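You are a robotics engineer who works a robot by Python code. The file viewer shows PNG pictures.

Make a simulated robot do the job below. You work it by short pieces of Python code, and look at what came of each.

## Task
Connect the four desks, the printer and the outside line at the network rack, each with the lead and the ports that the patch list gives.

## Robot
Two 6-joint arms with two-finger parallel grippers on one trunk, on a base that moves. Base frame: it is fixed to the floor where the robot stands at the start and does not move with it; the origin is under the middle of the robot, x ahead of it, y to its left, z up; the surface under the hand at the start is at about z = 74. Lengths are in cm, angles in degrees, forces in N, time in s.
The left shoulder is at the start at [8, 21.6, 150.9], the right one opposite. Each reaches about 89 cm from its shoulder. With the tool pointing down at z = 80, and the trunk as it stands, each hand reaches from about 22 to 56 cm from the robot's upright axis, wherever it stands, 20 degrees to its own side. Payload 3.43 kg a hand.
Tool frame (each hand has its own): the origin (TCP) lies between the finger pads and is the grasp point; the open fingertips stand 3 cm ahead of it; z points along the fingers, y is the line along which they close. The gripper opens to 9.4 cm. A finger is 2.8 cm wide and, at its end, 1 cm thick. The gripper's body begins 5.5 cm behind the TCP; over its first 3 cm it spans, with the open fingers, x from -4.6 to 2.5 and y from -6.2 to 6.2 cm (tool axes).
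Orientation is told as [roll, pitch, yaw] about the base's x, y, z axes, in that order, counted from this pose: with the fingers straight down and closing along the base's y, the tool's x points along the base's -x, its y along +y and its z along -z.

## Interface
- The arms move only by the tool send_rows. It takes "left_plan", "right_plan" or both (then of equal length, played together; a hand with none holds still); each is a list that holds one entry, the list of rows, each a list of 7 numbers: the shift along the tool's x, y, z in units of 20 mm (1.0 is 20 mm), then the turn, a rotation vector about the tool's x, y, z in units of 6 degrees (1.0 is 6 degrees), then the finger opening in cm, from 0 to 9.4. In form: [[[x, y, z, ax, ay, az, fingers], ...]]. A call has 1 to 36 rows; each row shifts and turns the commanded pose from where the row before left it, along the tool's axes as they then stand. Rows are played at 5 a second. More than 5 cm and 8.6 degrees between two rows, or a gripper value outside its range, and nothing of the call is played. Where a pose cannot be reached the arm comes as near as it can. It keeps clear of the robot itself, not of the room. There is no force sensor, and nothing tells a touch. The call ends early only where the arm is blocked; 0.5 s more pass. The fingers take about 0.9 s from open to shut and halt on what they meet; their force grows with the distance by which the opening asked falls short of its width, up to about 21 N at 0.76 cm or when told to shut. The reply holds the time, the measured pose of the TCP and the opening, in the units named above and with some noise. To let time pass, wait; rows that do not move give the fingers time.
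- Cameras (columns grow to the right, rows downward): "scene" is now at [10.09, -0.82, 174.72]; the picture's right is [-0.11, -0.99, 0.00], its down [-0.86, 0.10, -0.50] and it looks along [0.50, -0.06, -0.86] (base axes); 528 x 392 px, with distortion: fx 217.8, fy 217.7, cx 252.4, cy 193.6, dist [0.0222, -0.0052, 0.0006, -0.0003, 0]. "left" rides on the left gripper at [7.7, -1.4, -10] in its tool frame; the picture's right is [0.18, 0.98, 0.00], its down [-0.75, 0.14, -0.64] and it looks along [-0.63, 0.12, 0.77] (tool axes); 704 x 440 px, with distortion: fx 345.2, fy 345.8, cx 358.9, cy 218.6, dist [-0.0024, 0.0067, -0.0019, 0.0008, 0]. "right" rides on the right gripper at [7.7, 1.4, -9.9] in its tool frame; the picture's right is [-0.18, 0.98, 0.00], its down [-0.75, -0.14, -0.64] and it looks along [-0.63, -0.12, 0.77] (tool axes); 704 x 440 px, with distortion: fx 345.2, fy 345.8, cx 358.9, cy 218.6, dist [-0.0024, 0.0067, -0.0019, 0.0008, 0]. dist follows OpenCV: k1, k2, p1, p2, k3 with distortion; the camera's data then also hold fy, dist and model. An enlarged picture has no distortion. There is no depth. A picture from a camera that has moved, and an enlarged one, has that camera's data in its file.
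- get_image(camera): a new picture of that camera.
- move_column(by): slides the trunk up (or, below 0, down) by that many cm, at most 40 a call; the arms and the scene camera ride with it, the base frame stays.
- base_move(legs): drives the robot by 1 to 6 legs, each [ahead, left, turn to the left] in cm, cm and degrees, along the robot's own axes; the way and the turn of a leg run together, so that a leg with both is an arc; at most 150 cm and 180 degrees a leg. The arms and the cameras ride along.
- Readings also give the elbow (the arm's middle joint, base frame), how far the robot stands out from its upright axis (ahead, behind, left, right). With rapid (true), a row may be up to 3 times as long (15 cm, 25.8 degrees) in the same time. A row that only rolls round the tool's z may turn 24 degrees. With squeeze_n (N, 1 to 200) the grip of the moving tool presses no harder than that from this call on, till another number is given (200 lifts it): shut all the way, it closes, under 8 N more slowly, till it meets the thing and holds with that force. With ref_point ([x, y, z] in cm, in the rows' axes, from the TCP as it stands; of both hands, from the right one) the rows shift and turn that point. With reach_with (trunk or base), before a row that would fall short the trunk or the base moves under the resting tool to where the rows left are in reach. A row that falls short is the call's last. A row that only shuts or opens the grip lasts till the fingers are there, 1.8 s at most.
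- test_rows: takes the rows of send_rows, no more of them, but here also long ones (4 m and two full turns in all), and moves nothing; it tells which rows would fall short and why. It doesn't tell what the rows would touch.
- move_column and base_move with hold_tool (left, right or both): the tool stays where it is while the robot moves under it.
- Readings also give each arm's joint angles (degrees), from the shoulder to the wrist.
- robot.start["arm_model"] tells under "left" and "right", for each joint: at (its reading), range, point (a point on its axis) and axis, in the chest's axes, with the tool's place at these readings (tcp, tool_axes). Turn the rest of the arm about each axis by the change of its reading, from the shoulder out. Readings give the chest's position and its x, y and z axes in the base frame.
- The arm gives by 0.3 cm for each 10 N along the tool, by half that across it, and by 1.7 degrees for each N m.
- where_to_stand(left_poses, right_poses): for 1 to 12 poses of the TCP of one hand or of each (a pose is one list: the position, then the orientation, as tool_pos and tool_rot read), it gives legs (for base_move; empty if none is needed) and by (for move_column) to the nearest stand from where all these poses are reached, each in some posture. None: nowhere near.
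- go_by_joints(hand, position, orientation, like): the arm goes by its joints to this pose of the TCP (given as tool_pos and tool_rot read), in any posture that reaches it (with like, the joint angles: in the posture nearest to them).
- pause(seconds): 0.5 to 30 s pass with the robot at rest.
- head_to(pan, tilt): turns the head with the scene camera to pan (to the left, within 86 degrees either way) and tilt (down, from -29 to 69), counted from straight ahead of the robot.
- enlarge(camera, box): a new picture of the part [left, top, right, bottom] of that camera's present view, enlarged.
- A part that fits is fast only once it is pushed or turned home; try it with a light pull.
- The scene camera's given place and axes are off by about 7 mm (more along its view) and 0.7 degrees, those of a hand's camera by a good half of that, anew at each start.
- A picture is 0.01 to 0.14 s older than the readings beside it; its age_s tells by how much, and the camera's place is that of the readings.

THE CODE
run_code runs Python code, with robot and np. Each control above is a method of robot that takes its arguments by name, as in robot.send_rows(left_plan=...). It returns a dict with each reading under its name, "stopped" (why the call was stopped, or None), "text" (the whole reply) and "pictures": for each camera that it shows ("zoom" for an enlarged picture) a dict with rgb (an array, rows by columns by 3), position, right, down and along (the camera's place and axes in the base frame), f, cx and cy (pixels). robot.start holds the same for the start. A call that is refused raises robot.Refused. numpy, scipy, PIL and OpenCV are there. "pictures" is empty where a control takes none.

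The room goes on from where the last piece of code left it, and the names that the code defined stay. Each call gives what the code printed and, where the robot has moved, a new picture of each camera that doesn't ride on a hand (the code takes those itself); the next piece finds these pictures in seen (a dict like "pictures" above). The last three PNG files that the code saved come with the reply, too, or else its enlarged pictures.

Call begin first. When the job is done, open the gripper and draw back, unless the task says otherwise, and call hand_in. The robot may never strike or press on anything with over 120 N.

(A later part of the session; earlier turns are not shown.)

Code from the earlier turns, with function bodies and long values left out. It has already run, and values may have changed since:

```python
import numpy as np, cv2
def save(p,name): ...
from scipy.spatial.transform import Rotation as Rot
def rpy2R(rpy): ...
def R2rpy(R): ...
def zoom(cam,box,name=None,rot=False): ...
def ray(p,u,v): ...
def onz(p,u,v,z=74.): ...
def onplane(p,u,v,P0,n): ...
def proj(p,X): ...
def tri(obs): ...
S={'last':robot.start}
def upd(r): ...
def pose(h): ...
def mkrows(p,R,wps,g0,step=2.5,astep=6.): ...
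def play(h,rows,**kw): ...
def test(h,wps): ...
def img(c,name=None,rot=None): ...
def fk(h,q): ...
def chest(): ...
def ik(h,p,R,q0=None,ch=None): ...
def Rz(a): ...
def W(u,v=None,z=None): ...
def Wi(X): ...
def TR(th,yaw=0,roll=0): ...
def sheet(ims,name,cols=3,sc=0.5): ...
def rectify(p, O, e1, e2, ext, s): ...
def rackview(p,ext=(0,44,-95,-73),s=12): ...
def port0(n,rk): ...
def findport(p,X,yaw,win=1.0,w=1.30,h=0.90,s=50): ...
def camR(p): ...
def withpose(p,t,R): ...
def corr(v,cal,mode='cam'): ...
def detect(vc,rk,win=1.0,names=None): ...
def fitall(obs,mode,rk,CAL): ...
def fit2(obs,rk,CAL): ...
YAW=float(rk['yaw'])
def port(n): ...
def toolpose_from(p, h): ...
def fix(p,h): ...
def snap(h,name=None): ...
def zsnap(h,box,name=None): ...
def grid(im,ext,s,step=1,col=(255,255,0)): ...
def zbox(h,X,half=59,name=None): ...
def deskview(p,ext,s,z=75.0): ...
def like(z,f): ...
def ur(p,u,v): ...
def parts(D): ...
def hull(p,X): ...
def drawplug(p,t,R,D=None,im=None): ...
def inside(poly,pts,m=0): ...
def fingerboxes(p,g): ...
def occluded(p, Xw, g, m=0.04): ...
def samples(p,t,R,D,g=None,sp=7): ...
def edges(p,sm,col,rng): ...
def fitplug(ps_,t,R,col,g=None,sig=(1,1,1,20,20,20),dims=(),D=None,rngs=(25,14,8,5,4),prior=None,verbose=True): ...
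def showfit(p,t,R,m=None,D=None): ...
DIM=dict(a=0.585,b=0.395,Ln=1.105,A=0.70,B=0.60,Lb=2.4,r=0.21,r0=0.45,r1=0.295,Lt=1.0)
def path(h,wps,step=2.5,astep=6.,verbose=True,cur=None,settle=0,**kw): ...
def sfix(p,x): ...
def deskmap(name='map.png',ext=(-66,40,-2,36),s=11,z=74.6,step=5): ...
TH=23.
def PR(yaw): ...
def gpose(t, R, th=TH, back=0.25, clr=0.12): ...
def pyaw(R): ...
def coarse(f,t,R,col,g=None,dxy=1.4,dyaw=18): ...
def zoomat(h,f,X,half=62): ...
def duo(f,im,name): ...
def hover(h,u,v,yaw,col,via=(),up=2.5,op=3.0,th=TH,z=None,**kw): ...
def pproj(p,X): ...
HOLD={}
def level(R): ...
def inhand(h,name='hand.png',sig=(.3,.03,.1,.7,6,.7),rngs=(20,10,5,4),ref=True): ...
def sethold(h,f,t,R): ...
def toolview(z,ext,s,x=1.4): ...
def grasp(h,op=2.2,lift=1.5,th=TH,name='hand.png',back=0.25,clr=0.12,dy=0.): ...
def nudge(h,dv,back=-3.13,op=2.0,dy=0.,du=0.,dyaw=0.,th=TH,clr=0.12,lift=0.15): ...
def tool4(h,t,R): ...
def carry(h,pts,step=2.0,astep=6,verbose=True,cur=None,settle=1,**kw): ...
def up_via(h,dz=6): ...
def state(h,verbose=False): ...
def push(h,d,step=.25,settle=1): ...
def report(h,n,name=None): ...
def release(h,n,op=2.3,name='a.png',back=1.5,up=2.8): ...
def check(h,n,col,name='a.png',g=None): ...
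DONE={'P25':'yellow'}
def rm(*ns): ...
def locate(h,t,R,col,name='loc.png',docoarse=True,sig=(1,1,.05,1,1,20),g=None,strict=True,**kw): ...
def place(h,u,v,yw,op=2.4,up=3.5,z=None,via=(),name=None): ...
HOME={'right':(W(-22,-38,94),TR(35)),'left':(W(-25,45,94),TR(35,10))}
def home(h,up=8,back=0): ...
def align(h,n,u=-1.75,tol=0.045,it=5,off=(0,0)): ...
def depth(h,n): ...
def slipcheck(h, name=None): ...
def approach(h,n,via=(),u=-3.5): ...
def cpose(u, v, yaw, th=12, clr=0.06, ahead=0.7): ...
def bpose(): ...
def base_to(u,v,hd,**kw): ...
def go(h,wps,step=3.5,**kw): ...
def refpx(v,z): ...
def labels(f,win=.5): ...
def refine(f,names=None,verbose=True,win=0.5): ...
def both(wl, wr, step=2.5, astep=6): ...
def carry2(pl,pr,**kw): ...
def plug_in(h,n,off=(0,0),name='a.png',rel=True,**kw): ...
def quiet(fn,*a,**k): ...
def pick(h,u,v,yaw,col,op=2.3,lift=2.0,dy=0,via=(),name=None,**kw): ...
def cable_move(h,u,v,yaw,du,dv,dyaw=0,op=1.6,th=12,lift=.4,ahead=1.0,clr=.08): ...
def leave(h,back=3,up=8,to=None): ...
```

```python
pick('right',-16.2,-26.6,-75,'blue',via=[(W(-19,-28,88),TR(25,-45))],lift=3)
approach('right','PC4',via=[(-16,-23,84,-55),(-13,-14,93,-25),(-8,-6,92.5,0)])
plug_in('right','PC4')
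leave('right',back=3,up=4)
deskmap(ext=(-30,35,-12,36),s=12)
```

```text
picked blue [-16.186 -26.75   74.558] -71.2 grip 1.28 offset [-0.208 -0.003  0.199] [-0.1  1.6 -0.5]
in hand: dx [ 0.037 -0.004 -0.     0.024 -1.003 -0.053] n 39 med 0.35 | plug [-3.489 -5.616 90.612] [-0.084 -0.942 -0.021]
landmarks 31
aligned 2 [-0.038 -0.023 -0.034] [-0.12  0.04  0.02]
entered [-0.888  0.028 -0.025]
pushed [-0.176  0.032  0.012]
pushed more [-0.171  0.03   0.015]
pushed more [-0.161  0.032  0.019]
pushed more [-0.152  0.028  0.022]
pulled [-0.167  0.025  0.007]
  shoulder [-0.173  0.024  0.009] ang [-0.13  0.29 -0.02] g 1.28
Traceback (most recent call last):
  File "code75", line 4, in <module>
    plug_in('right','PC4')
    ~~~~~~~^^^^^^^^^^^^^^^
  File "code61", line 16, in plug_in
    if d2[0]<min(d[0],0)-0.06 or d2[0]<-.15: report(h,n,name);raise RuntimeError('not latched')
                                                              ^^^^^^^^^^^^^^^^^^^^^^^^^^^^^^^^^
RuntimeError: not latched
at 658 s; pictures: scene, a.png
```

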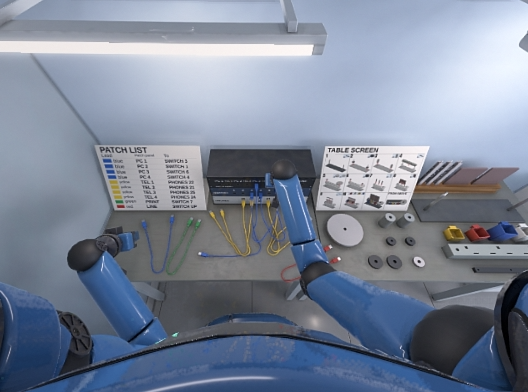

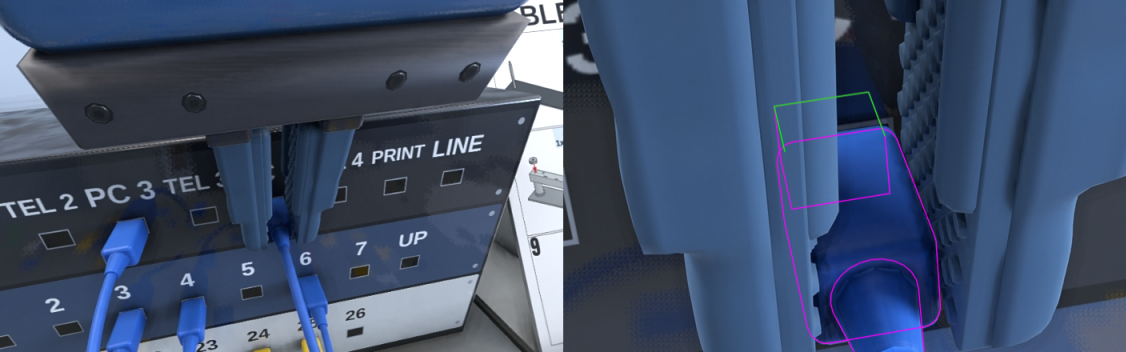

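```python
h='right';n='PC4'
push(h,0.05)
play(h,[[0,0,0,0,0,0,2.1]]);play(h,[[0,0,0,0,0,0,2.1]])
def regrip_home(h,n,name='a.png'):
    f=refine(snap(h),verbose=False);p,Rt=gpose(W(port(n)+[-.1,0,0]),PR(0),back=.6,clr=-0.15)
    path(h,[(p,Rt)],cur=(f['tp'],f['tR']),step=.4,verbose=False,settle=1)
    check(h,n,HOLD[h]['col'],name=None,g=2.1)
    r=play(h,[[0,0,0,0,0,0,0.]]);r=play(h,[[0,0,0,0,0,0,0.]]);print('grip',r[h+'_grip_width'])
    f0=refine(snap(h),verbose=False)
    for d in(.3,.25,-.8,.25):
        push(h,d);f=refine(snap(h),verbose=False);print(d,'hand moved',Rz(-YAW)@(f['tp']-f0['tp']))
    DONE[n]=HOLD[h]['col'];release(h,n,name=name)
regrip_home(h,n)
```

```text
PC4 seated: shoulder [-0.006  0.003 -0.001] [-0.  -3.   0.1] n 84 med 0.18
grip 1.3
0.3 hand moved [ 0.01  -0.011  0.013]
0.25 hand moved [0.042 0.005 0.039]
-0.8 hand moved [-0.001  0.01  -0.014]
0.25 hand moved [-0.003  0.001 -0.013]
PC4 seated: shoulder [-0.175  0.014  0.103] [ 0.  -0.2 -0. ] n 94 med 0.21
at 667 s; pictures: scene, a.png
```

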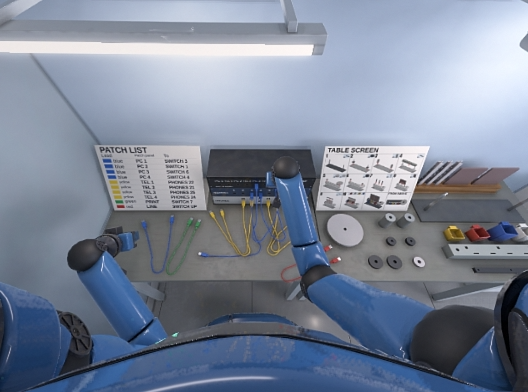

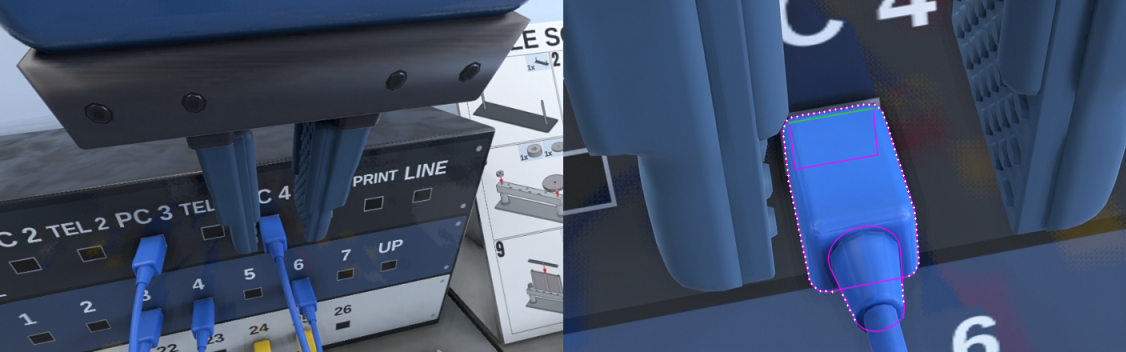

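```python
p,R=pose('right');go('right',[(p+Rz(YAW)@[-4,0,4],R),(W(-10,-22,96),TR(30,30)),(W(-8,-20,93),TR(30,68))],settle=2)
f=refine(snap('right'),verbose=False);print(f['nf'],Wi(f['position']))
def sideviews(h,f,names,name='a.png',cols=3):
    ims=[]
    for n in names:
        t=W(port(n));R=PR(0);uv=pproj(f,t[None])[0]
        if not(10<uv[0]<694 and 10<uv[1]<430): print(n,'out of view');continue
        z=zoomat(h,f,t+R@[-1.0,0,0],half=59)
        old=DIM['Ln'];DIM['Ln']=0.02
        try:
            t2,R2,info=fitplug([z],t,R,DONE[n],sig=(.5,.02,.05,1,3,1),rngs=(10,6,4),verbose=False)
            print(n,Wi(t2)-port(n),pyaw(R2).round(1),info['n'],round(info['med'],2))
        except Exception as e: print(n,e)
        finally: DIM['Ln']=old
        im=z['rgb'][::-1,::-1];c=pproj(z,(t+R@[-1.2,0,0])[None])[0];cx=int(np.clip(im.shape[1]-1-c[0],176,im.shape[1]-177));cy=int(np.clip(im.shape[0]-1-c[1],110,im.shape[0]-111))
        im=im[cy-110:cy+110,cx-176:cx+176].copy();cv2.putText(im,n,(5,15),0,.5,(255,255,255),1);ims.append(im)
    sheet(ims,name,cols,1)
sideviews('right',f,['PC4','PC3','S6','S4','P25','P24'])
save(dict(rgb=f['rgb'][::-1,::-1]),'b.png')
```

```text
10 [-13.511 -29.777  97.798]
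PC4 [-0.05  0.    0.02] [ 0.3 -2.5  0. ] 55 0.22
PC3 need at least one array to concatenate
S6 [-0.023  0.001  0.059] [0.2 0.2 0.2] 84 0.23
S4 need at least one array to concatenate
P25 [-0.016  0.002  0.069] [-0.1 -0.1  0.1] 78 0.24
P24 [-0.085  0.001  0.1  ] [-1.  -0.1  0.1] 66 0.18
at 671 s; pictures: scene, a.png, b.png
```

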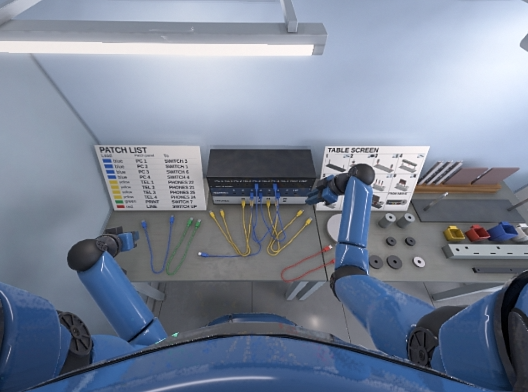

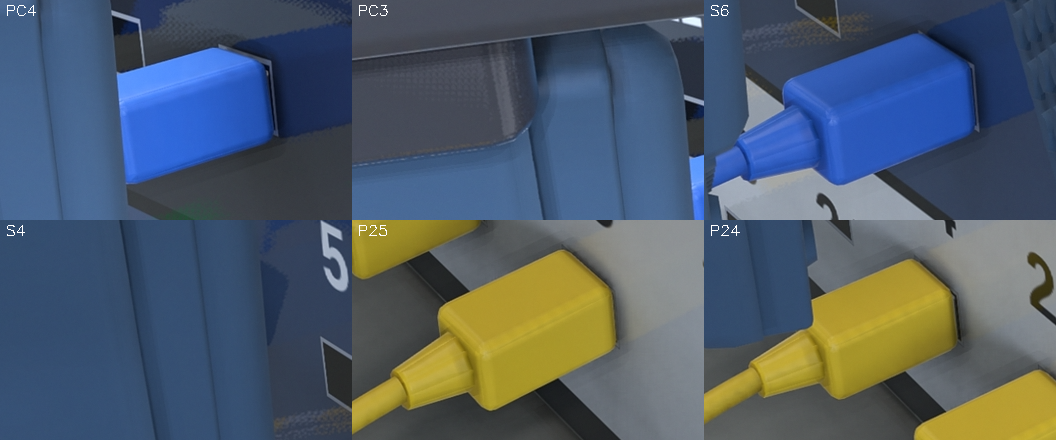

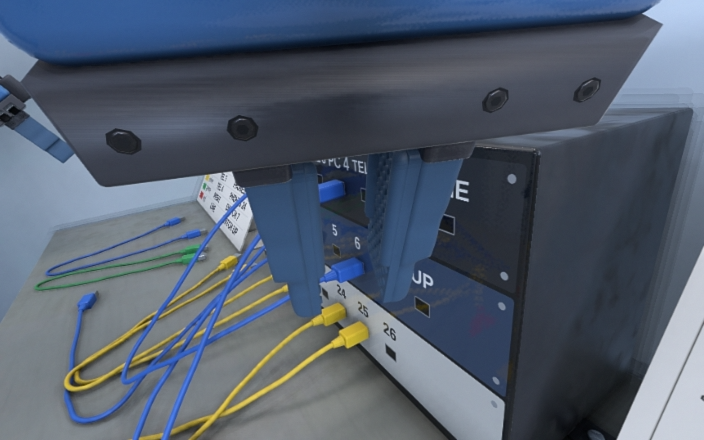

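```python
go('right',[(W(-12,-24,96),TR(30,30)),HOME['right']])
go('left',[(W(-12,26,96),TR(30,-30),9.4),(W(-7,18,91),TR(35,-65),9.4)],settle=3)
f=refine(snap('left'),verbose=False);print(f['nf'],Wi(f['position']))
sideviews('left',f,['P21','P22','P24','S3','S4','PC3'])
save(dict(rgb=f['rgb'][::-1,::-1]),'b.png')
```

```text
11 [-13.407  28.419  94.806]
P21 [-0.044 -0.001  0.035] [ 0.  -0.8  0. ] 89 0.22
P22 [ 0.01  -0.     0.052] [-0.1  0.3 -0.1] 79 0.11
P24 [-0.027 -0.001  0.052] [ 0.   0.  -0.1] 65 0.21
S3 [ 0.018 -0.     0.047] [-0.7  0.4 -0.1] 77 0.37
S4 [-0.03  -0.001  0.04 ] [ 0.7 -0.7 -0. ] 63 0.25
PC3 [-0.027  0.     0.017] [-0.8 -1.6 -0.1] 75 0.16
at 677 s; pictures: scene, a.png, b.png
```

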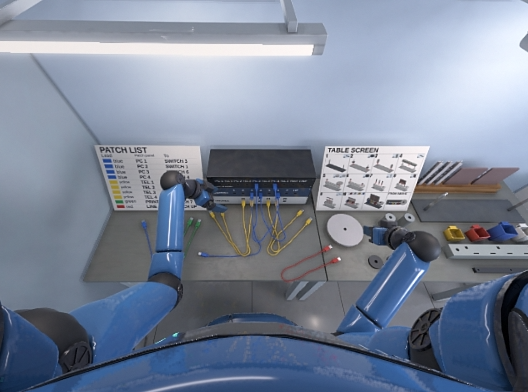

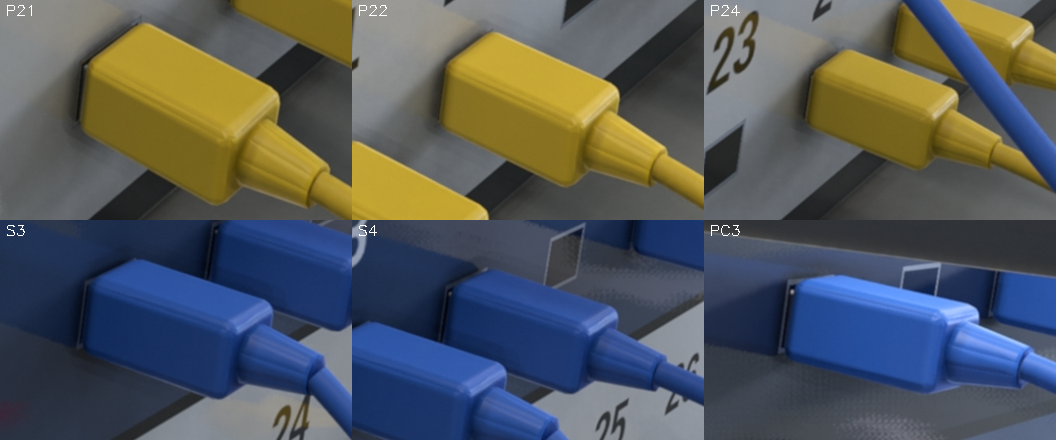

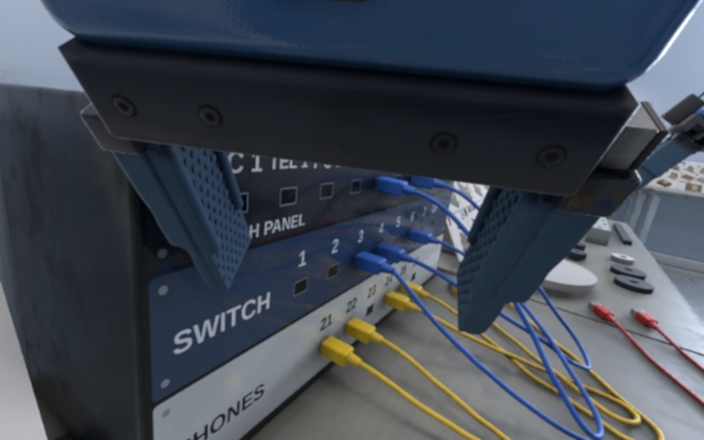

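```python
go('left',[(W(-12,26,96),TR(30,-30),3),HOME['left']])
def pick(h,u,v,yaw,col,op=2.3,lift=2.0,dy=0,via=(),name=None,back=.42,**kw):
    t,R=quiet(hover,h,u,v,yaw,col,via=via,name=None,**kw)
    quiet(grasp,h,op=op,lift=lift,dy=dy,name=name or 'hand.png',back=back)
    H=HOLD[h];Rt=rpy2R([0,-TH,0]);p0,_=gpose(np.zeros(3),np.eye(3))
    print('picked',col,Wi(t),round(pyaw(R)[2],1),'grip',S['last'][h+'_grip_width'],'offset',Rt@H['t']+p0,Rot.from_matrix(Rt@H['R']).as_euler('xyz',degrees=True).round(1))
    if not name: rm('hand.png')
deskmap(ext=(-15,35,-12,36),s=12)
```

```text
at 680 s; pictures: scene, map.png
```

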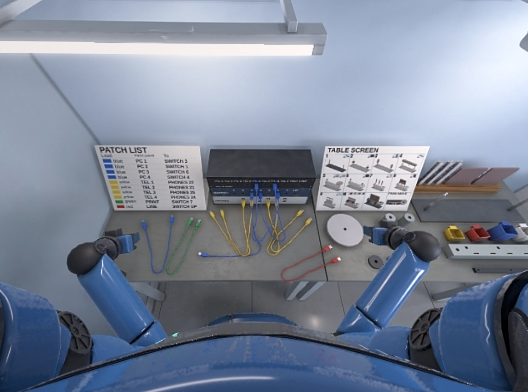

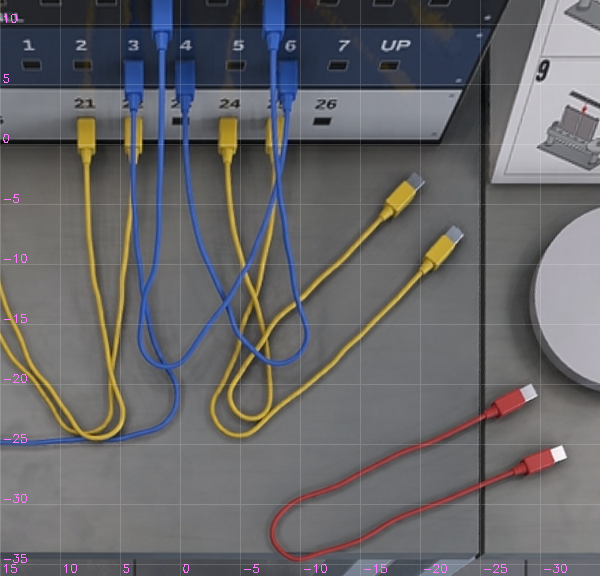

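```python
print(S['last']['chest position'])
pick('right',-8.1,-22.2,-40,'yellow',via=[(W(-14,-26,90),TR(25,-20))],lift=3)
approach('right','TEL3',via=[(-13,-19,85,-35),(-15,-13,94,-20),(-13,-2.5,95,0),(-6,-1.9,92.5,0)])
plug_in('right','TEL3')
leave('right',back=3,up=4)
deskmap(ext=(-30,35,-12,36),s=12)
```

```text
[13.1, -27.63, 136.7]
picked yellow [ -8.177 -22.42   74.636] -42.1 grip 1.29 offset [ 0.175 -0.042 -0.034] [ 0.  -0.9 -0.7]
in hand: dx [-0.    -0.001  0.006 -0.012 -0.103 -0.014] n 39 med 0.24 | plug [-3.566 -1.648 90.234] [-0.02  -0.253 -0.158]
landmarks 30
aligned 2 [ 0.074 -0.028  0.011] [-0.01 -0.17 -0.15]
entered [-0.978  0.027  0.031]
pushed [0.037 0.02  0.034]
pulled [0.036 0.019 0.024]
TEL3 seated: shoulder [-0.163  0.038  0.15 ] [0.5 1.9 0.5] n 94 med 0.2
at 704 s; pictures: scene, a.png, map.png
```

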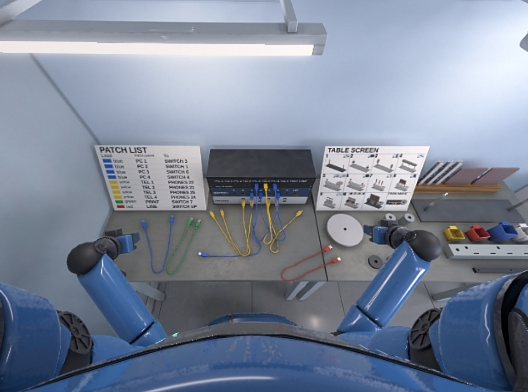

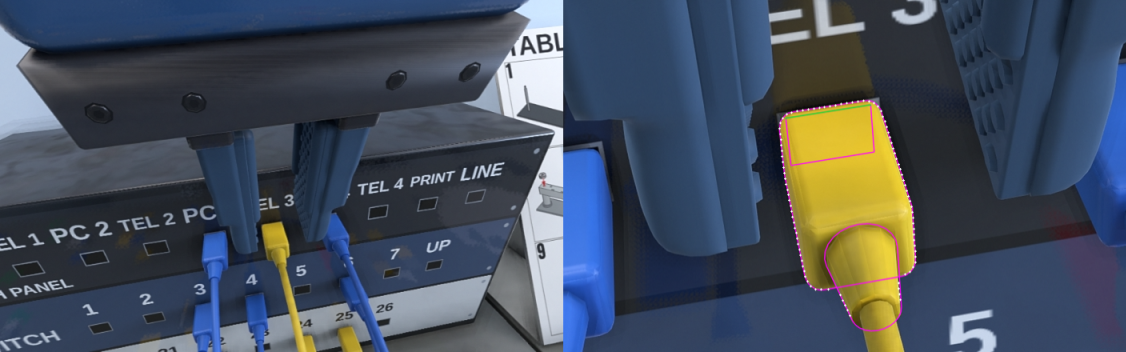

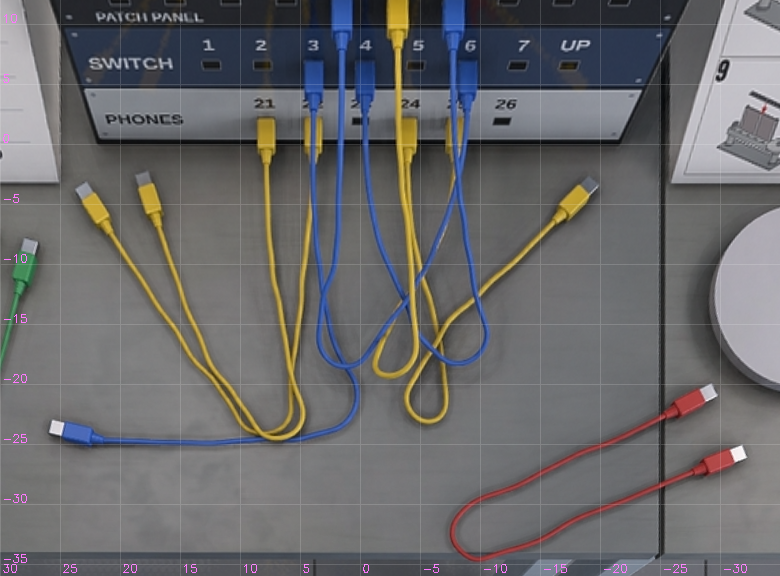

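```python
pick('right',-3.9,-19.2,-47,'yellow',via=[(W(-10,-26,90),TR(25,-25))],lift=1.5)
place('right',-10,-24.5,-45)
leave('right',back=0,up=10,to=(W(-22,-18,96),TR(35)))
go('left',[(W(-22,42,96),TR(35,5))])
base_to(-63.5,12,0)
r=upd(robot.move_column(by=-6))
pick('right',-8.7,27.6,-13,'green',via=[(W(-18,12,98),TR(32,0)),(W(-14,27,88),TR(25,-10))],lift=3)
carry('right',[(-10,22,84,-20),(-13,13,90,-25)],verbose=False)
deskmap(ext=(-55,-5,-2,36),s=12)
```

```text
picked yellow [ -4.058 -18.682  74.629] -45.1 grip 1.3 offset [ 0.146 -0.023 -0.023] [ 0.2  0.3 -0.1]
plug [-10.178 -24.565  74.62 ] [ -0.   -0.3 -66.9] score 30.3 n 156 med 0.2
base (array([-62.947,  11.727]), 0.6074033609093377) None []
picked green [-9.305 27.619 74.574] -16.1 grip 1.26 offset [ 0.106  0.015 -0.127] [-0.   0.2  1. ]
at 735 s; pictures: scene, map.png
```

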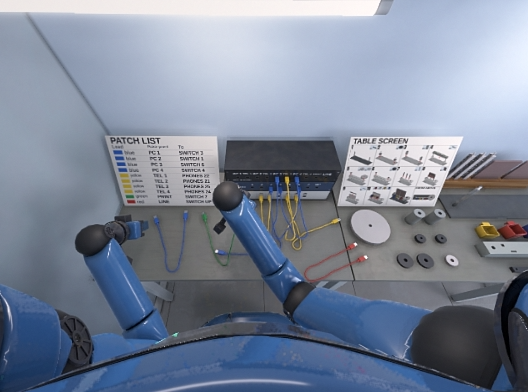

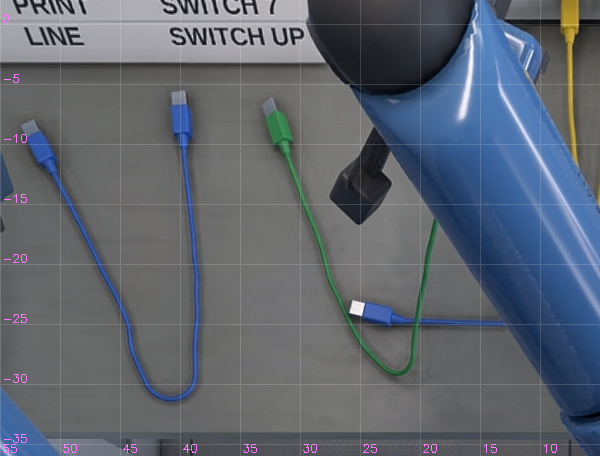

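```python
carry('right',[(-15,10,88,-20)],verbose=False)
pick('left',-7.4,32.3,18,'green',via=[(W(-14,36,88),TR(25,10))],lift=3)
carry2([(-14,31,86,15)],[(-16,11,88,-15)])
r=upd(robot.move_column(by=8))
carry2([(-15,30,100,10)],[(-15,10,100,-10)])
base_to(-63,3,0)
print(Wi(pose('left')[0]),Wi(pose('right')[0]),S['last']['chest position'])
p=zoom('scene',[140,170,380,320],'a.png')
```

```text
picked green [-7.753 31.603 74.632] 17.6 grip 1.31 offset [ 0.142 -0.002 -0.07 ] [ 0.  -0.3 -0. ]
base (array([-62.951,   2.92 ]), 0.30740336090933873) None []
[-17.831  20.967 102.84 ] [-17.748   2.06  103.11 ] [14.44, -28.29, 138.63]
at 750 s; pictures: scene, a.png
```

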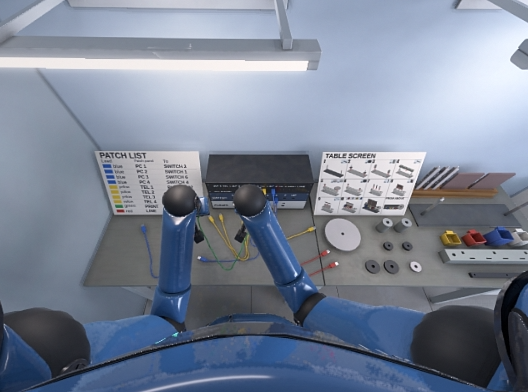

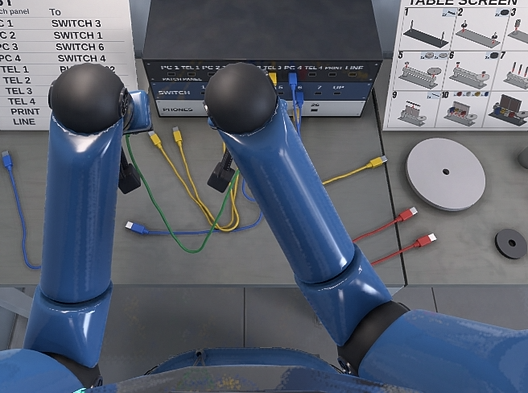

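```python
carry2([(-15,5,101,10),(-13,5,99,10)],[(-15,-14,101,-5),(-9,-13.5,87,0)])
approach('right','S7',via=[(-5.5,-11.8,84.3,0)])
plug_in('right','S7')
p,R=pose('right');go('right',[(p+Rz(YAW)@[-3,-3,2],R),(p+Rz(YAW)@[-5,-8,6],R),HOME['right']])
deskmap(ext=(-30,35,-12,36),s=12)
```

```text
in hand: dx [-0.003 -0.04   0.002 -0.009  0.107 -1.373] n 37 med 0.36 | plug [ -3.466 -11.643  84.141] [ 0.058 -0.044 -1.273]
landmarks 12
aligned 1 [ 0.059 -0.008 -0.003] [ 0.08 -0.11 -0.41]
entered [-0.997  0.087  0.008]
pushed [-0.078  0.074  0.018]
pulled [-0.074  0.073  0.01 ]
S7 seated: shoulder [-0.105  0.047  0.048] [ 0.3  0.1 -1.5] n 96 med 0.28
at 766 s; pictures: scene, a.png, map.png
```

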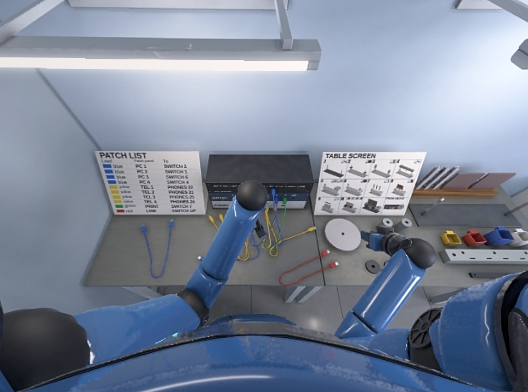

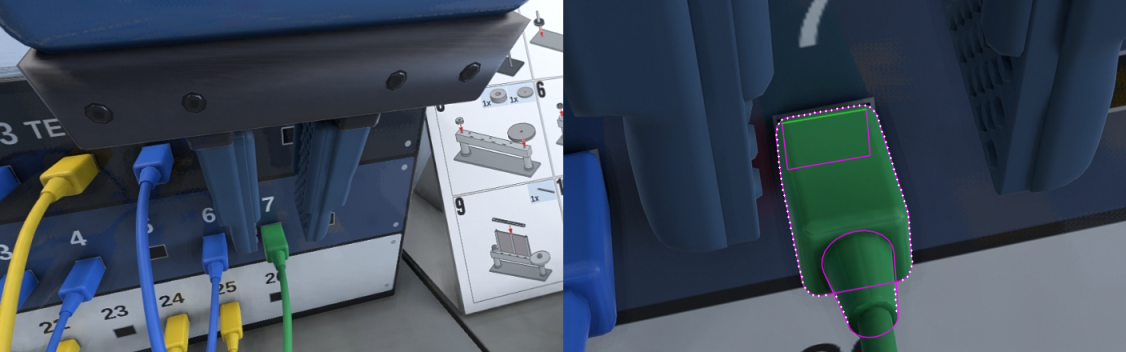

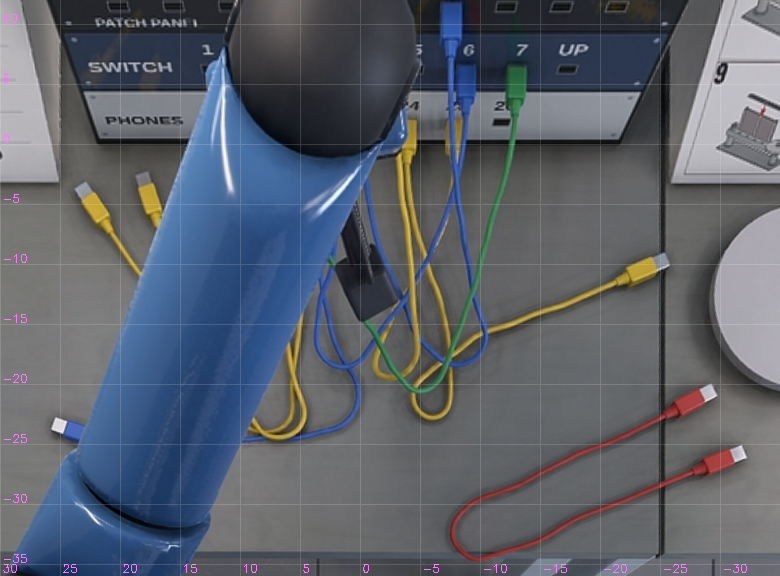

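```python
carry('left',[(-12,8,99,15)],verbose=False)
pick('right',-10.2,-24.5,-67,'yellow',via=[(W(-14,-28,90),TR(25,-40))],lift=3)
approach('right','TEL4',via=[(-13,-22,85,-45),(-14,-16,93,-20),(-8,-10,92.5,0)])
plug_in('right','TEL4')
p,R=pose('right');go('right',[(p+Rz(YAW)@[-3,-2,3],R),HOME['right']])
deskmap(ext=(-30,35,-12,36),s=12)
```

```text
picked yellow [-10.234 -24.527  74.646] -67.0 grip 1.3 offset [ 0.183 -0.04   0.06 ] [-0.1  0.7 -0.9]
in hand: dx [-0.002 -0.003  0.005 -0.023 -0.074  0.014] n 39 med 0.29 | plug [-3.347 -9.485 90.534] [-0.034  0.007  0.285]
landmarks 16
aligned 2 [-0.133  0.038  0.035] [-0.02  0.09  0.3 ]
entered [-0.937  0.035  0.038]
pushed [0.018 0.044 0.038]
pulled [0.016 0.044 0.029]
TEL4 seated: shoulder [-0.118  0.055  0.119] [-0.   0.9  0.2] n 95 med 0.18
at 790 s; pictures: scene, a.png, map.png
```

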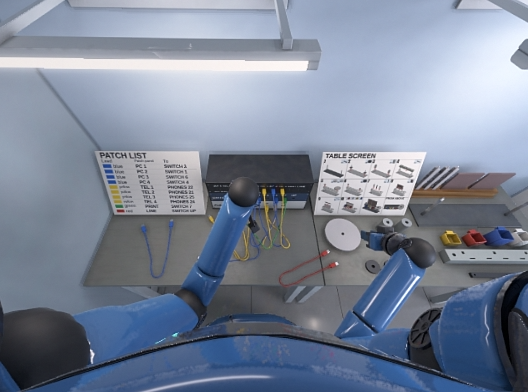

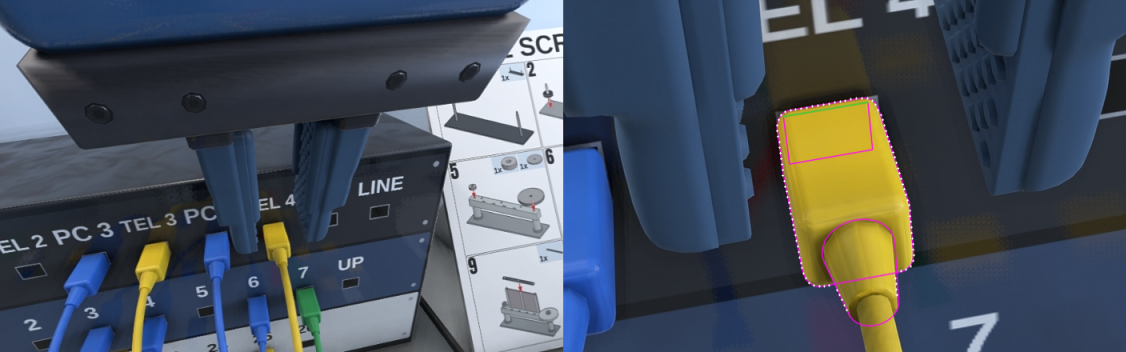

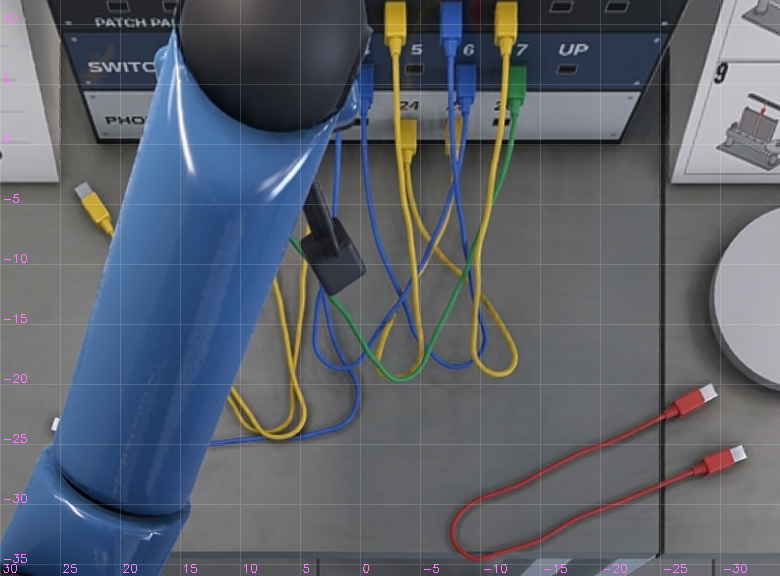

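```python
pick('right',-20.9,-28.6,-58,'red',via=[(W(-22,-30,90),TR(25,-35))],lift=3)
approach('right','UP',via=[(-18,-26,82,-40),(-11,-19,85,-10),(-6,-15.8,84.3,0)])
plug_in('right','UP')
p,R=pose('right');go('right',[(p+Rz(YAW)@[-3,-3,2],R),(p+Rz(YAW)@[-5,-9,6],R),HOME['right']])
approach('left','PRINT',via=[(-14,0,99,5),(-12,-12,97,0),(-6,-13.3,92.5,0)])
plug_in('left','PRINT',name='b.png')
leave('left',back=3,up=5)
deskmap(ext=(-55,35,-12,36),s=11)
```

```text
picked red [-20.992 -28.527  74.702] -62.8 grip 1.29 offset [ 0.099 -0.     0.037] [ 0.  -0.8  0.2]
in hand: dx [ 0.    -0.009  0.     0.011 -0.031 -0.203] n 37 med 0.19 | plug [ -3.414 -15.096  83.941] [ 0.049  0.066 -0.208]
landmarks 12
aligned 2 [-0.045 -0.008 -0.017] [0.07 0.12 0.03]
entered [-0.944  0.021  0.043]
pushed [-0.049  0.023  0.044]
pulled [-0.051  0.024  0.038]
UP seated: shoulder [-0.004  0.009  0.004] [ 0.5 -0.   0.3] n 97 med 0.28
in hand: dx [ 0.001  0.009  0.015  0.002 -0.261  0.019] n 39 med 0.13 | plug [ -3.702 -13.362  90.334] [-0.282 -0.011 -0.08 ]
landmarks 15
aligned 5 [-0.069 -0.064 -0.04 ] [ 0.27  0.2  -0.1 ]
entered [-0.888  0.006 -0.028]
pushed [ 0.037  0.015 -0.024]
pulled [ 0.039  0.013 -0.032]
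PRINT seated: shoulder [-0.14   0.007  0.125] [-0.   0.5  0.2] n 96 med 0.19
at 830 s; pictures: scene, a.png, b.png, map.png
```

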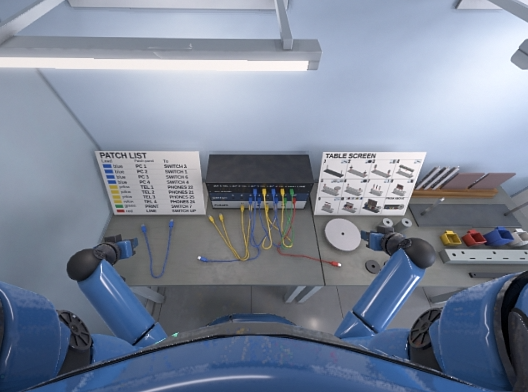

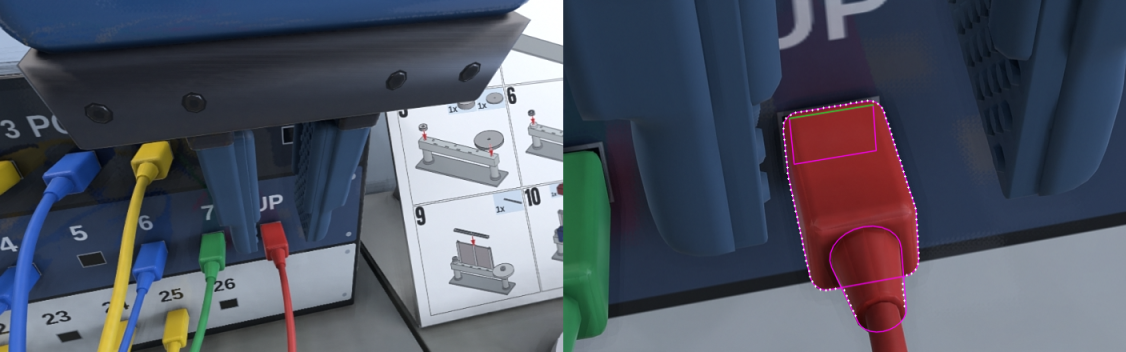

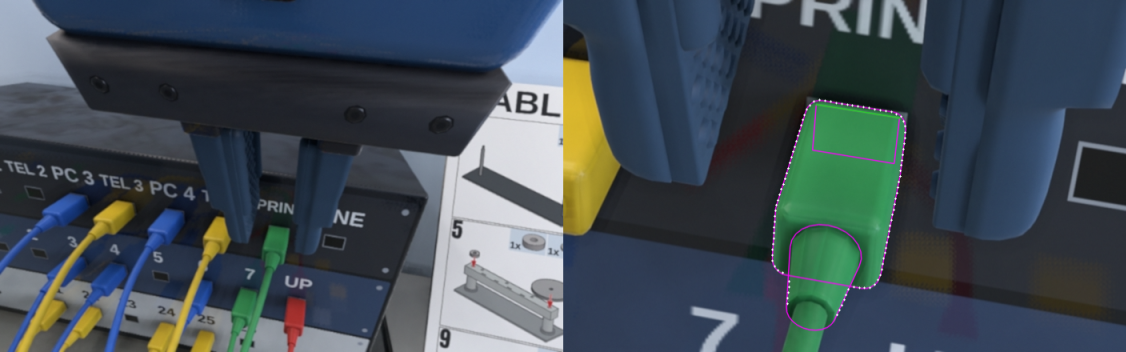

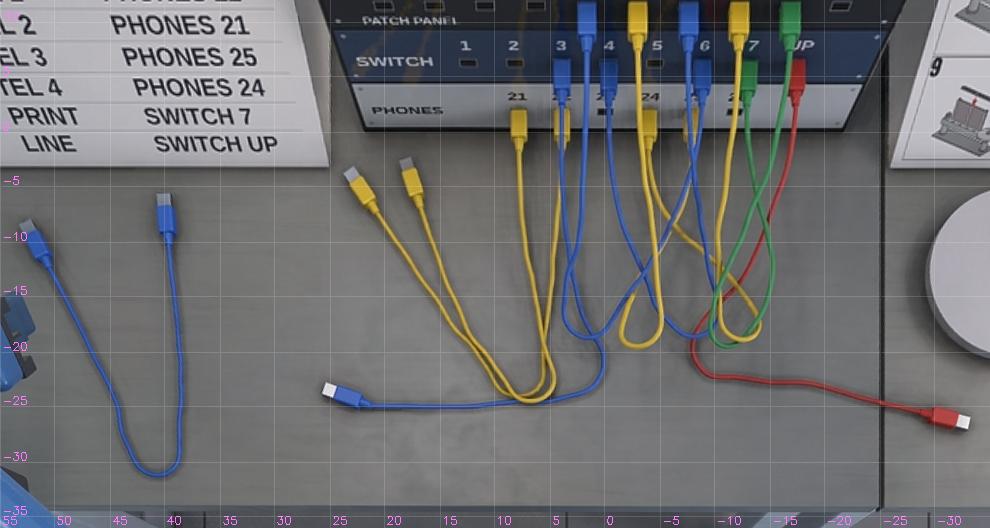

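```python
pick('right',-26.3,-31.6,-100,'red',via=[(W(-22,-32,90),TR(28,-50))],lift=3)
approach('right','LINE',via=[(-22,-29,82,-70),(-14,-23,91,-25),(-7,-17.6,91.5,0)])
plug_in('right','LINE')
p,R=pose('right');go('right',[(p+Rz(YAW)@[-3,-2,3],R),HOME['right']])
pick('left',-3.6,17.7,13,'yellow',via=[(W(-10,22,90),TR(25,10))],lift=3)
approach('left','TEL2',via=[(-8,16,84,10),(-10,12,93,5),(-7,6,92.5,0)])
plug_in('left','TEL2',name='b.png')
leave('left',back=3,up=5)
deskmap(ext=(-55,35,-14,36),s=11)
```

```text
picked red [-26.226 -32.044  74.614] -104.2 grip 1.31 offset [-0.001 -0.014  0.051] [ 0.  -0.1 -0. ]
in hand: dx [-0.002 -0.03   0.005 -0.018 -0.272 -0.574] n 39 med 0.33 | plug [ -3.572 -17.063  90.413] [ 0.033 -0.211 -0.437]
landmarks 12
aligned 3 [-0.073  0.025 -0.036] [0.04 0.08 0.08]
entered [-0.895  0.042 -0.002]
pushed [ 0.084  0.036 -0.011]
pulled [ 0.082  0.038 -0.016]
LINE seated: shoulder [-0.055  0.026  0.089] [ 0.1  0.8 -0.2] n 97 med 0.2
picked yellow [-3.758 17.704 74.645] 17.8 grip 1.3 offset [0.145 0.013 0.017] [ 0.  -0.1  0.6]
in hand: dx [-0.     0.001  0.009  0.019 -0.335 -0.043] n 43 med 0.24 | plug [-3.382  5.625 90.296] [ 0.229 -0.226 -0.029]
landmarks 26
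aligned 1 [ 0.031  0.001 -0.043] [0.19 0.11 0.02]
entered [-1.042 -0.017  0.021]
pushed [-0.122  0.001  0.033]
pushed more [-0.014  0.003  0.033]
pulled [-0.015  0.002  0.025]
TEL2 seated: shoulder [-0.175 -0.009  0.151] [-0.1  0.3 -0.1] n 93 med 0.22
at 880 s; pictures: scene, a.png, b.png, map.png
```

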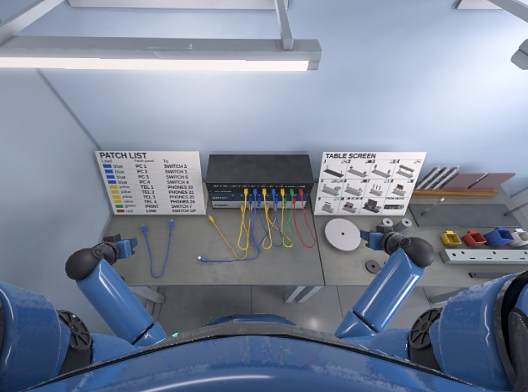

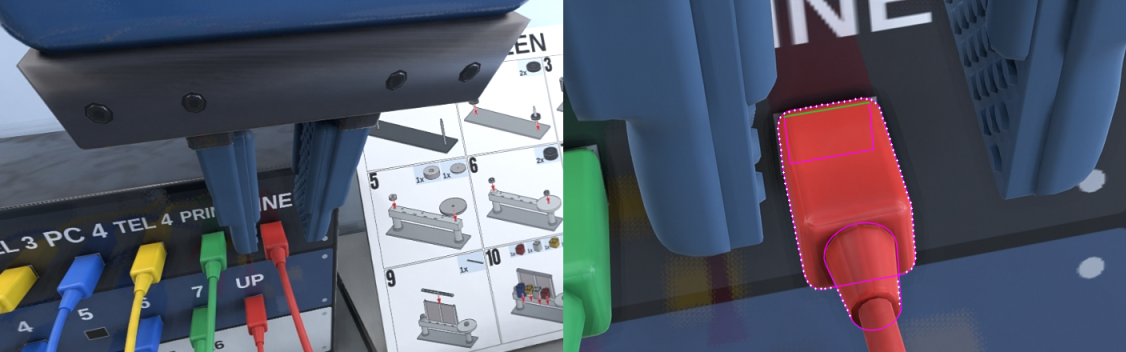

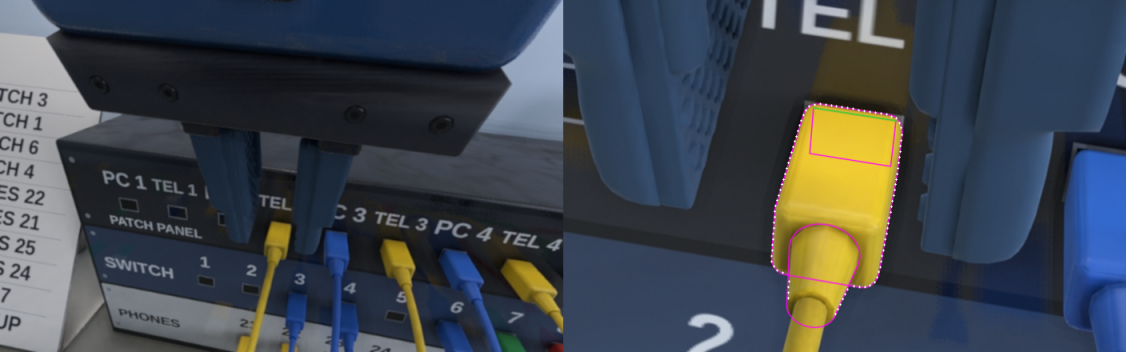

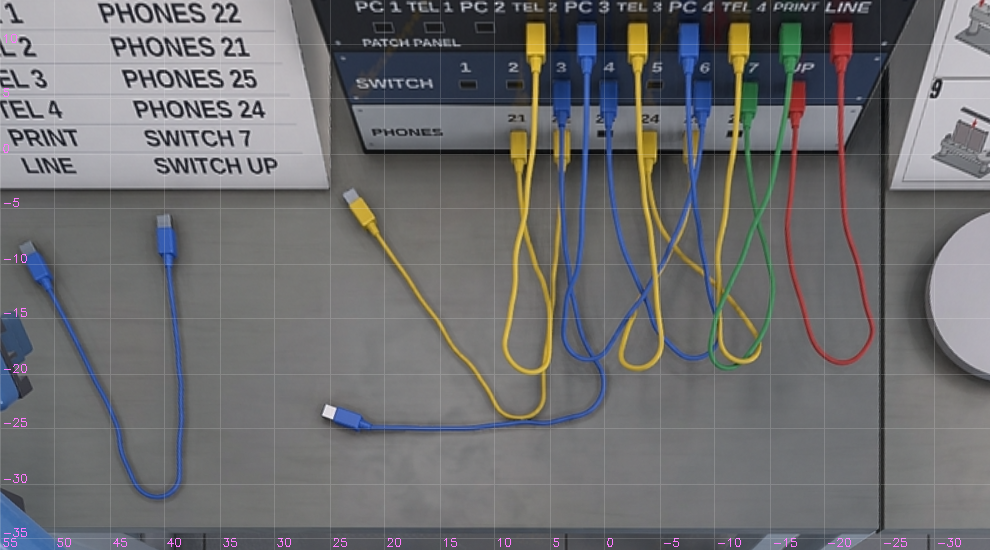

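```python
pick('left',-4.6,22.5,31,'yellow',via=[(W(-10,24,90),TR(25,20))],lift=1.5)
place('left',-7.5,28.5,42)
leave('left',back=3,up=10,to=(W(-20,24,98),TR(35,0)))
go('right',[(W(-22,-20,102),TR(38))])
base_to(-63.5,21,8)
print(Wi(pose('left')[0]),Wi(pose('right')[0]))
go('left',[(W(-24,56,99),TR(33,15))])
r=upd(robot.move_column(by=-5))
pick('right',-6.9,39.9,0,'blue',via=[(W(-20,22,99),TR(32,0)),(W(-13,38,88),TR(25,0))],lift=3)
carry('right',[(-10,35,84,-10),(-13,29,87,-15)],verbose=False)
deskmap(ext=(-66,-15,-2,36),s=12)
```

```text
picked yellow [-4.708 22.552 74.676] 34.7 grip 1.31 offset [ 0.105 -0.005  0.095] [-0.1 -0.4 -0. ]
plug [-7.594 28.57  74.637] [-0.2 -0.1 49.2] score 40.0 n 148 med 0.15
base (array([-62.968,  20.577]), 7.907403360909338) None []
[-23.409  46.629  98.08 ] [-19.732   2.688 102.07 ]
picked blue [-7.076 39.832 74.663] 4.1 grip 1.31 offset [ 0.078 -0.002 -0.034] [-0.  -0.4  0.3]
at 913 s; pictures: scene, map.png
```

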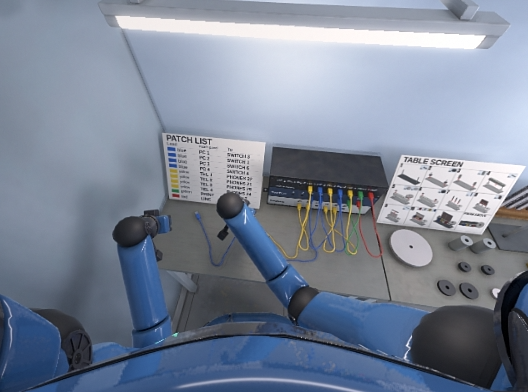

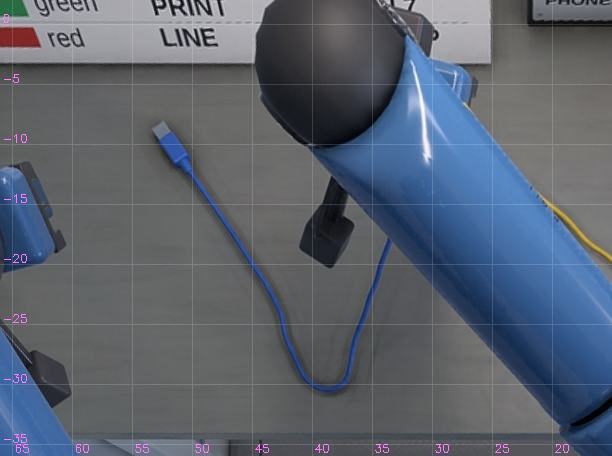

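```python
pick('left',-9.5,52,30,'blue',via=[(W(-17,51,88),TR(25,22))],lift=3)
carry2([(-12,50,84,20)],[(-13,29,87,-15)])
r=upd(robot.move_column(by=5))
carry2([(-12,45,95,10),(-11,34,95,10),(-11,32,93,10)],[(-12,25,95,-8),(-11,14,95,-5),(-8,13,86,0)])
approach('right','S1',via=[(-5.5,11.8,84.3,0)])
plug_in('right','S1')
p,R=pose('right');go('right',[(p+Rz(YAW)@[-3,2.5,2],R),(p+Rz(YAW)@[-5,2.5,10],R),(W(-18,-10,104),TR(38))])
approach('left','PC2',via=[(-11,18,94,5),(-7,10,92.5,0)])
plug_in('left','PC2',name='b.png')
leave('left',back=3,up=5,to=(W(-22,50,98),TR(35,10)))
deskmap(ext=(-45,25,-14,36),s=11)
```

```text
picked blue [-9.592 51.982 74.669] 34.8 grip 1.27 offset [ 0.238  0.006 -0.035] [-0.  -0.2  0.3]
in hand: dx [ 0.    -0.012  0.002 -0.004  0.274 -0.334] n 38 med 0.15 | plug [-3.388 11.583 84.048] [0.406 0.159 0.017]
landmarks 16
aligned 2 [-0.12   0.023  0.04 ] [-0.17  0.3  -0.13]
entered [-0.962  0.019  0.06 ]
pushed [-0.113  0.019  0.062]
pushed more [-0.009  0.009  0.06 ]
pulled [-0.013  0.007  0.053]
S1 seated: shoulder [ 0.049 -0.009  0.005] [ 0.5  0.2 -0.2] n 96 med 0.33
in hand: dx [0.007 0.001 0.008 0.005 0.151 0.01 ] n 37 med 0.07 | plug [-3.525  9.62  90.533] [-0.019  0.304 -0.376]
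landmarks 23
aligned 4 [-0.115 -0.007 -0.004] [0.06 0.24 0.15]
entered [-0.975 -0.009  0.021]
pushed [-0.008 -0.001  0.027]
pulled [-0.004 -0.003  0.017]
PC2 seated: shoulder [-0.177 -0.013  0.145] [-0.1  1.9  0.2] n 90 med 0.24
at 956 s; pictures: scene, a.png, b.png, map.png
```

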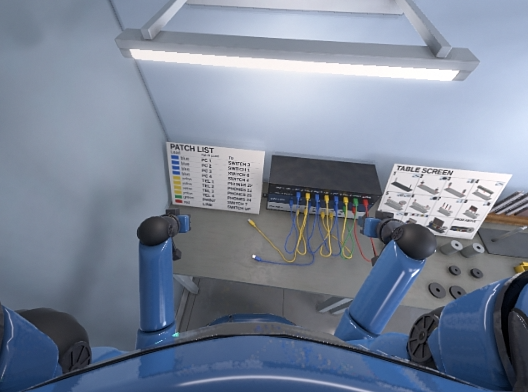

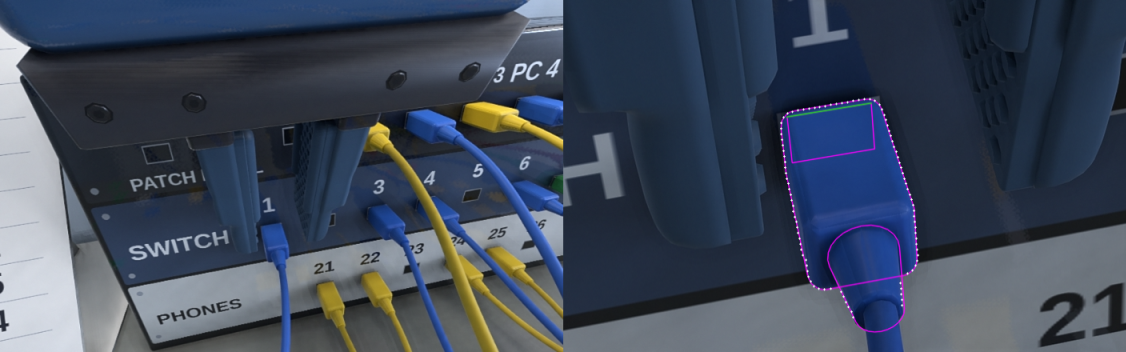

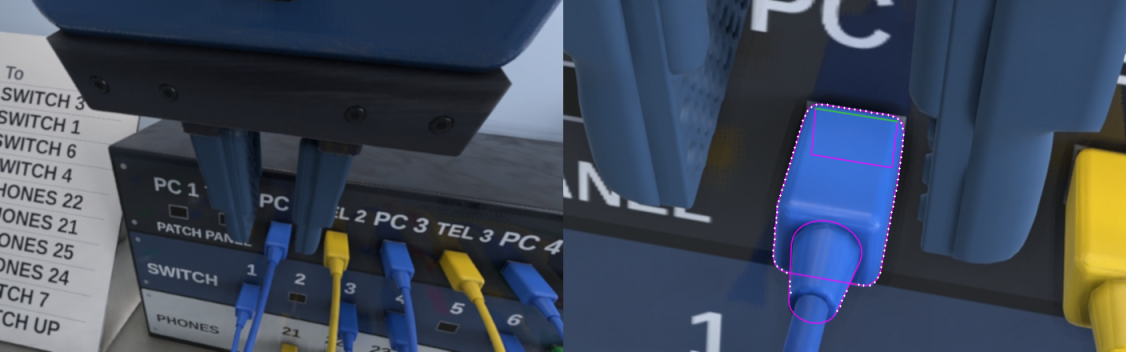

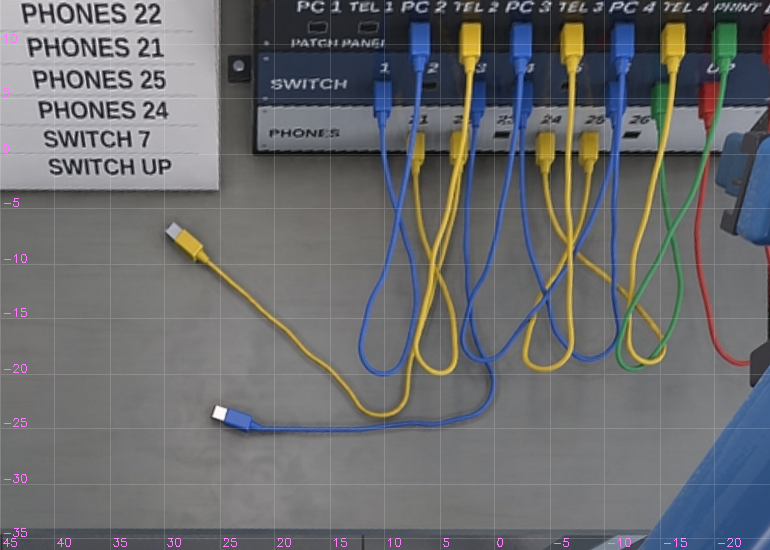

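```python
pick('left',-7.6,28.57,49,'yellow',via=[(W(-13,28,90),TR(25,35))],lift=3)
approach('left','TEL1',via=[(-11,25,84,35),(-13,19,93,15),(-7,13.8,92.5,0)])
plug_in('left','TEL1',name='a.png')
leave('left',back=3,up=5,to=(W(-22,52,98),TR(35,10)))
deskmap(ext=(-45,25,-14,36),s=11)
```

```text
picked yellow [-7.596 28.56  74.634] 49.2 grip 1.3 offset [ 0.167 -0.01   0.004] [ 0.  -0.6 -0.3]
in hand: dx [-0.001  0.008  0.008  0.004 -0.218  0.079] n 42 med 0.35 | plug [-3.587 13.23  90.498] [-0.291 -0.315  0.091]
landmarks 15
aligned 2 [0.053 0.04  0.014] [ 0.25  0.09 -0.44]
entered [-0.975  0.021  0.03 ]
pushed [-0.016 -0.01   0.027]
pulled [ 0.    -0.011  0.017]
TEL1 seated: shoulder [-0.179 -0.012  0.148] [0.  1.3 0. ] n 93 med 0.31
at 980 s; pictures: scene, a.png, map.png
```

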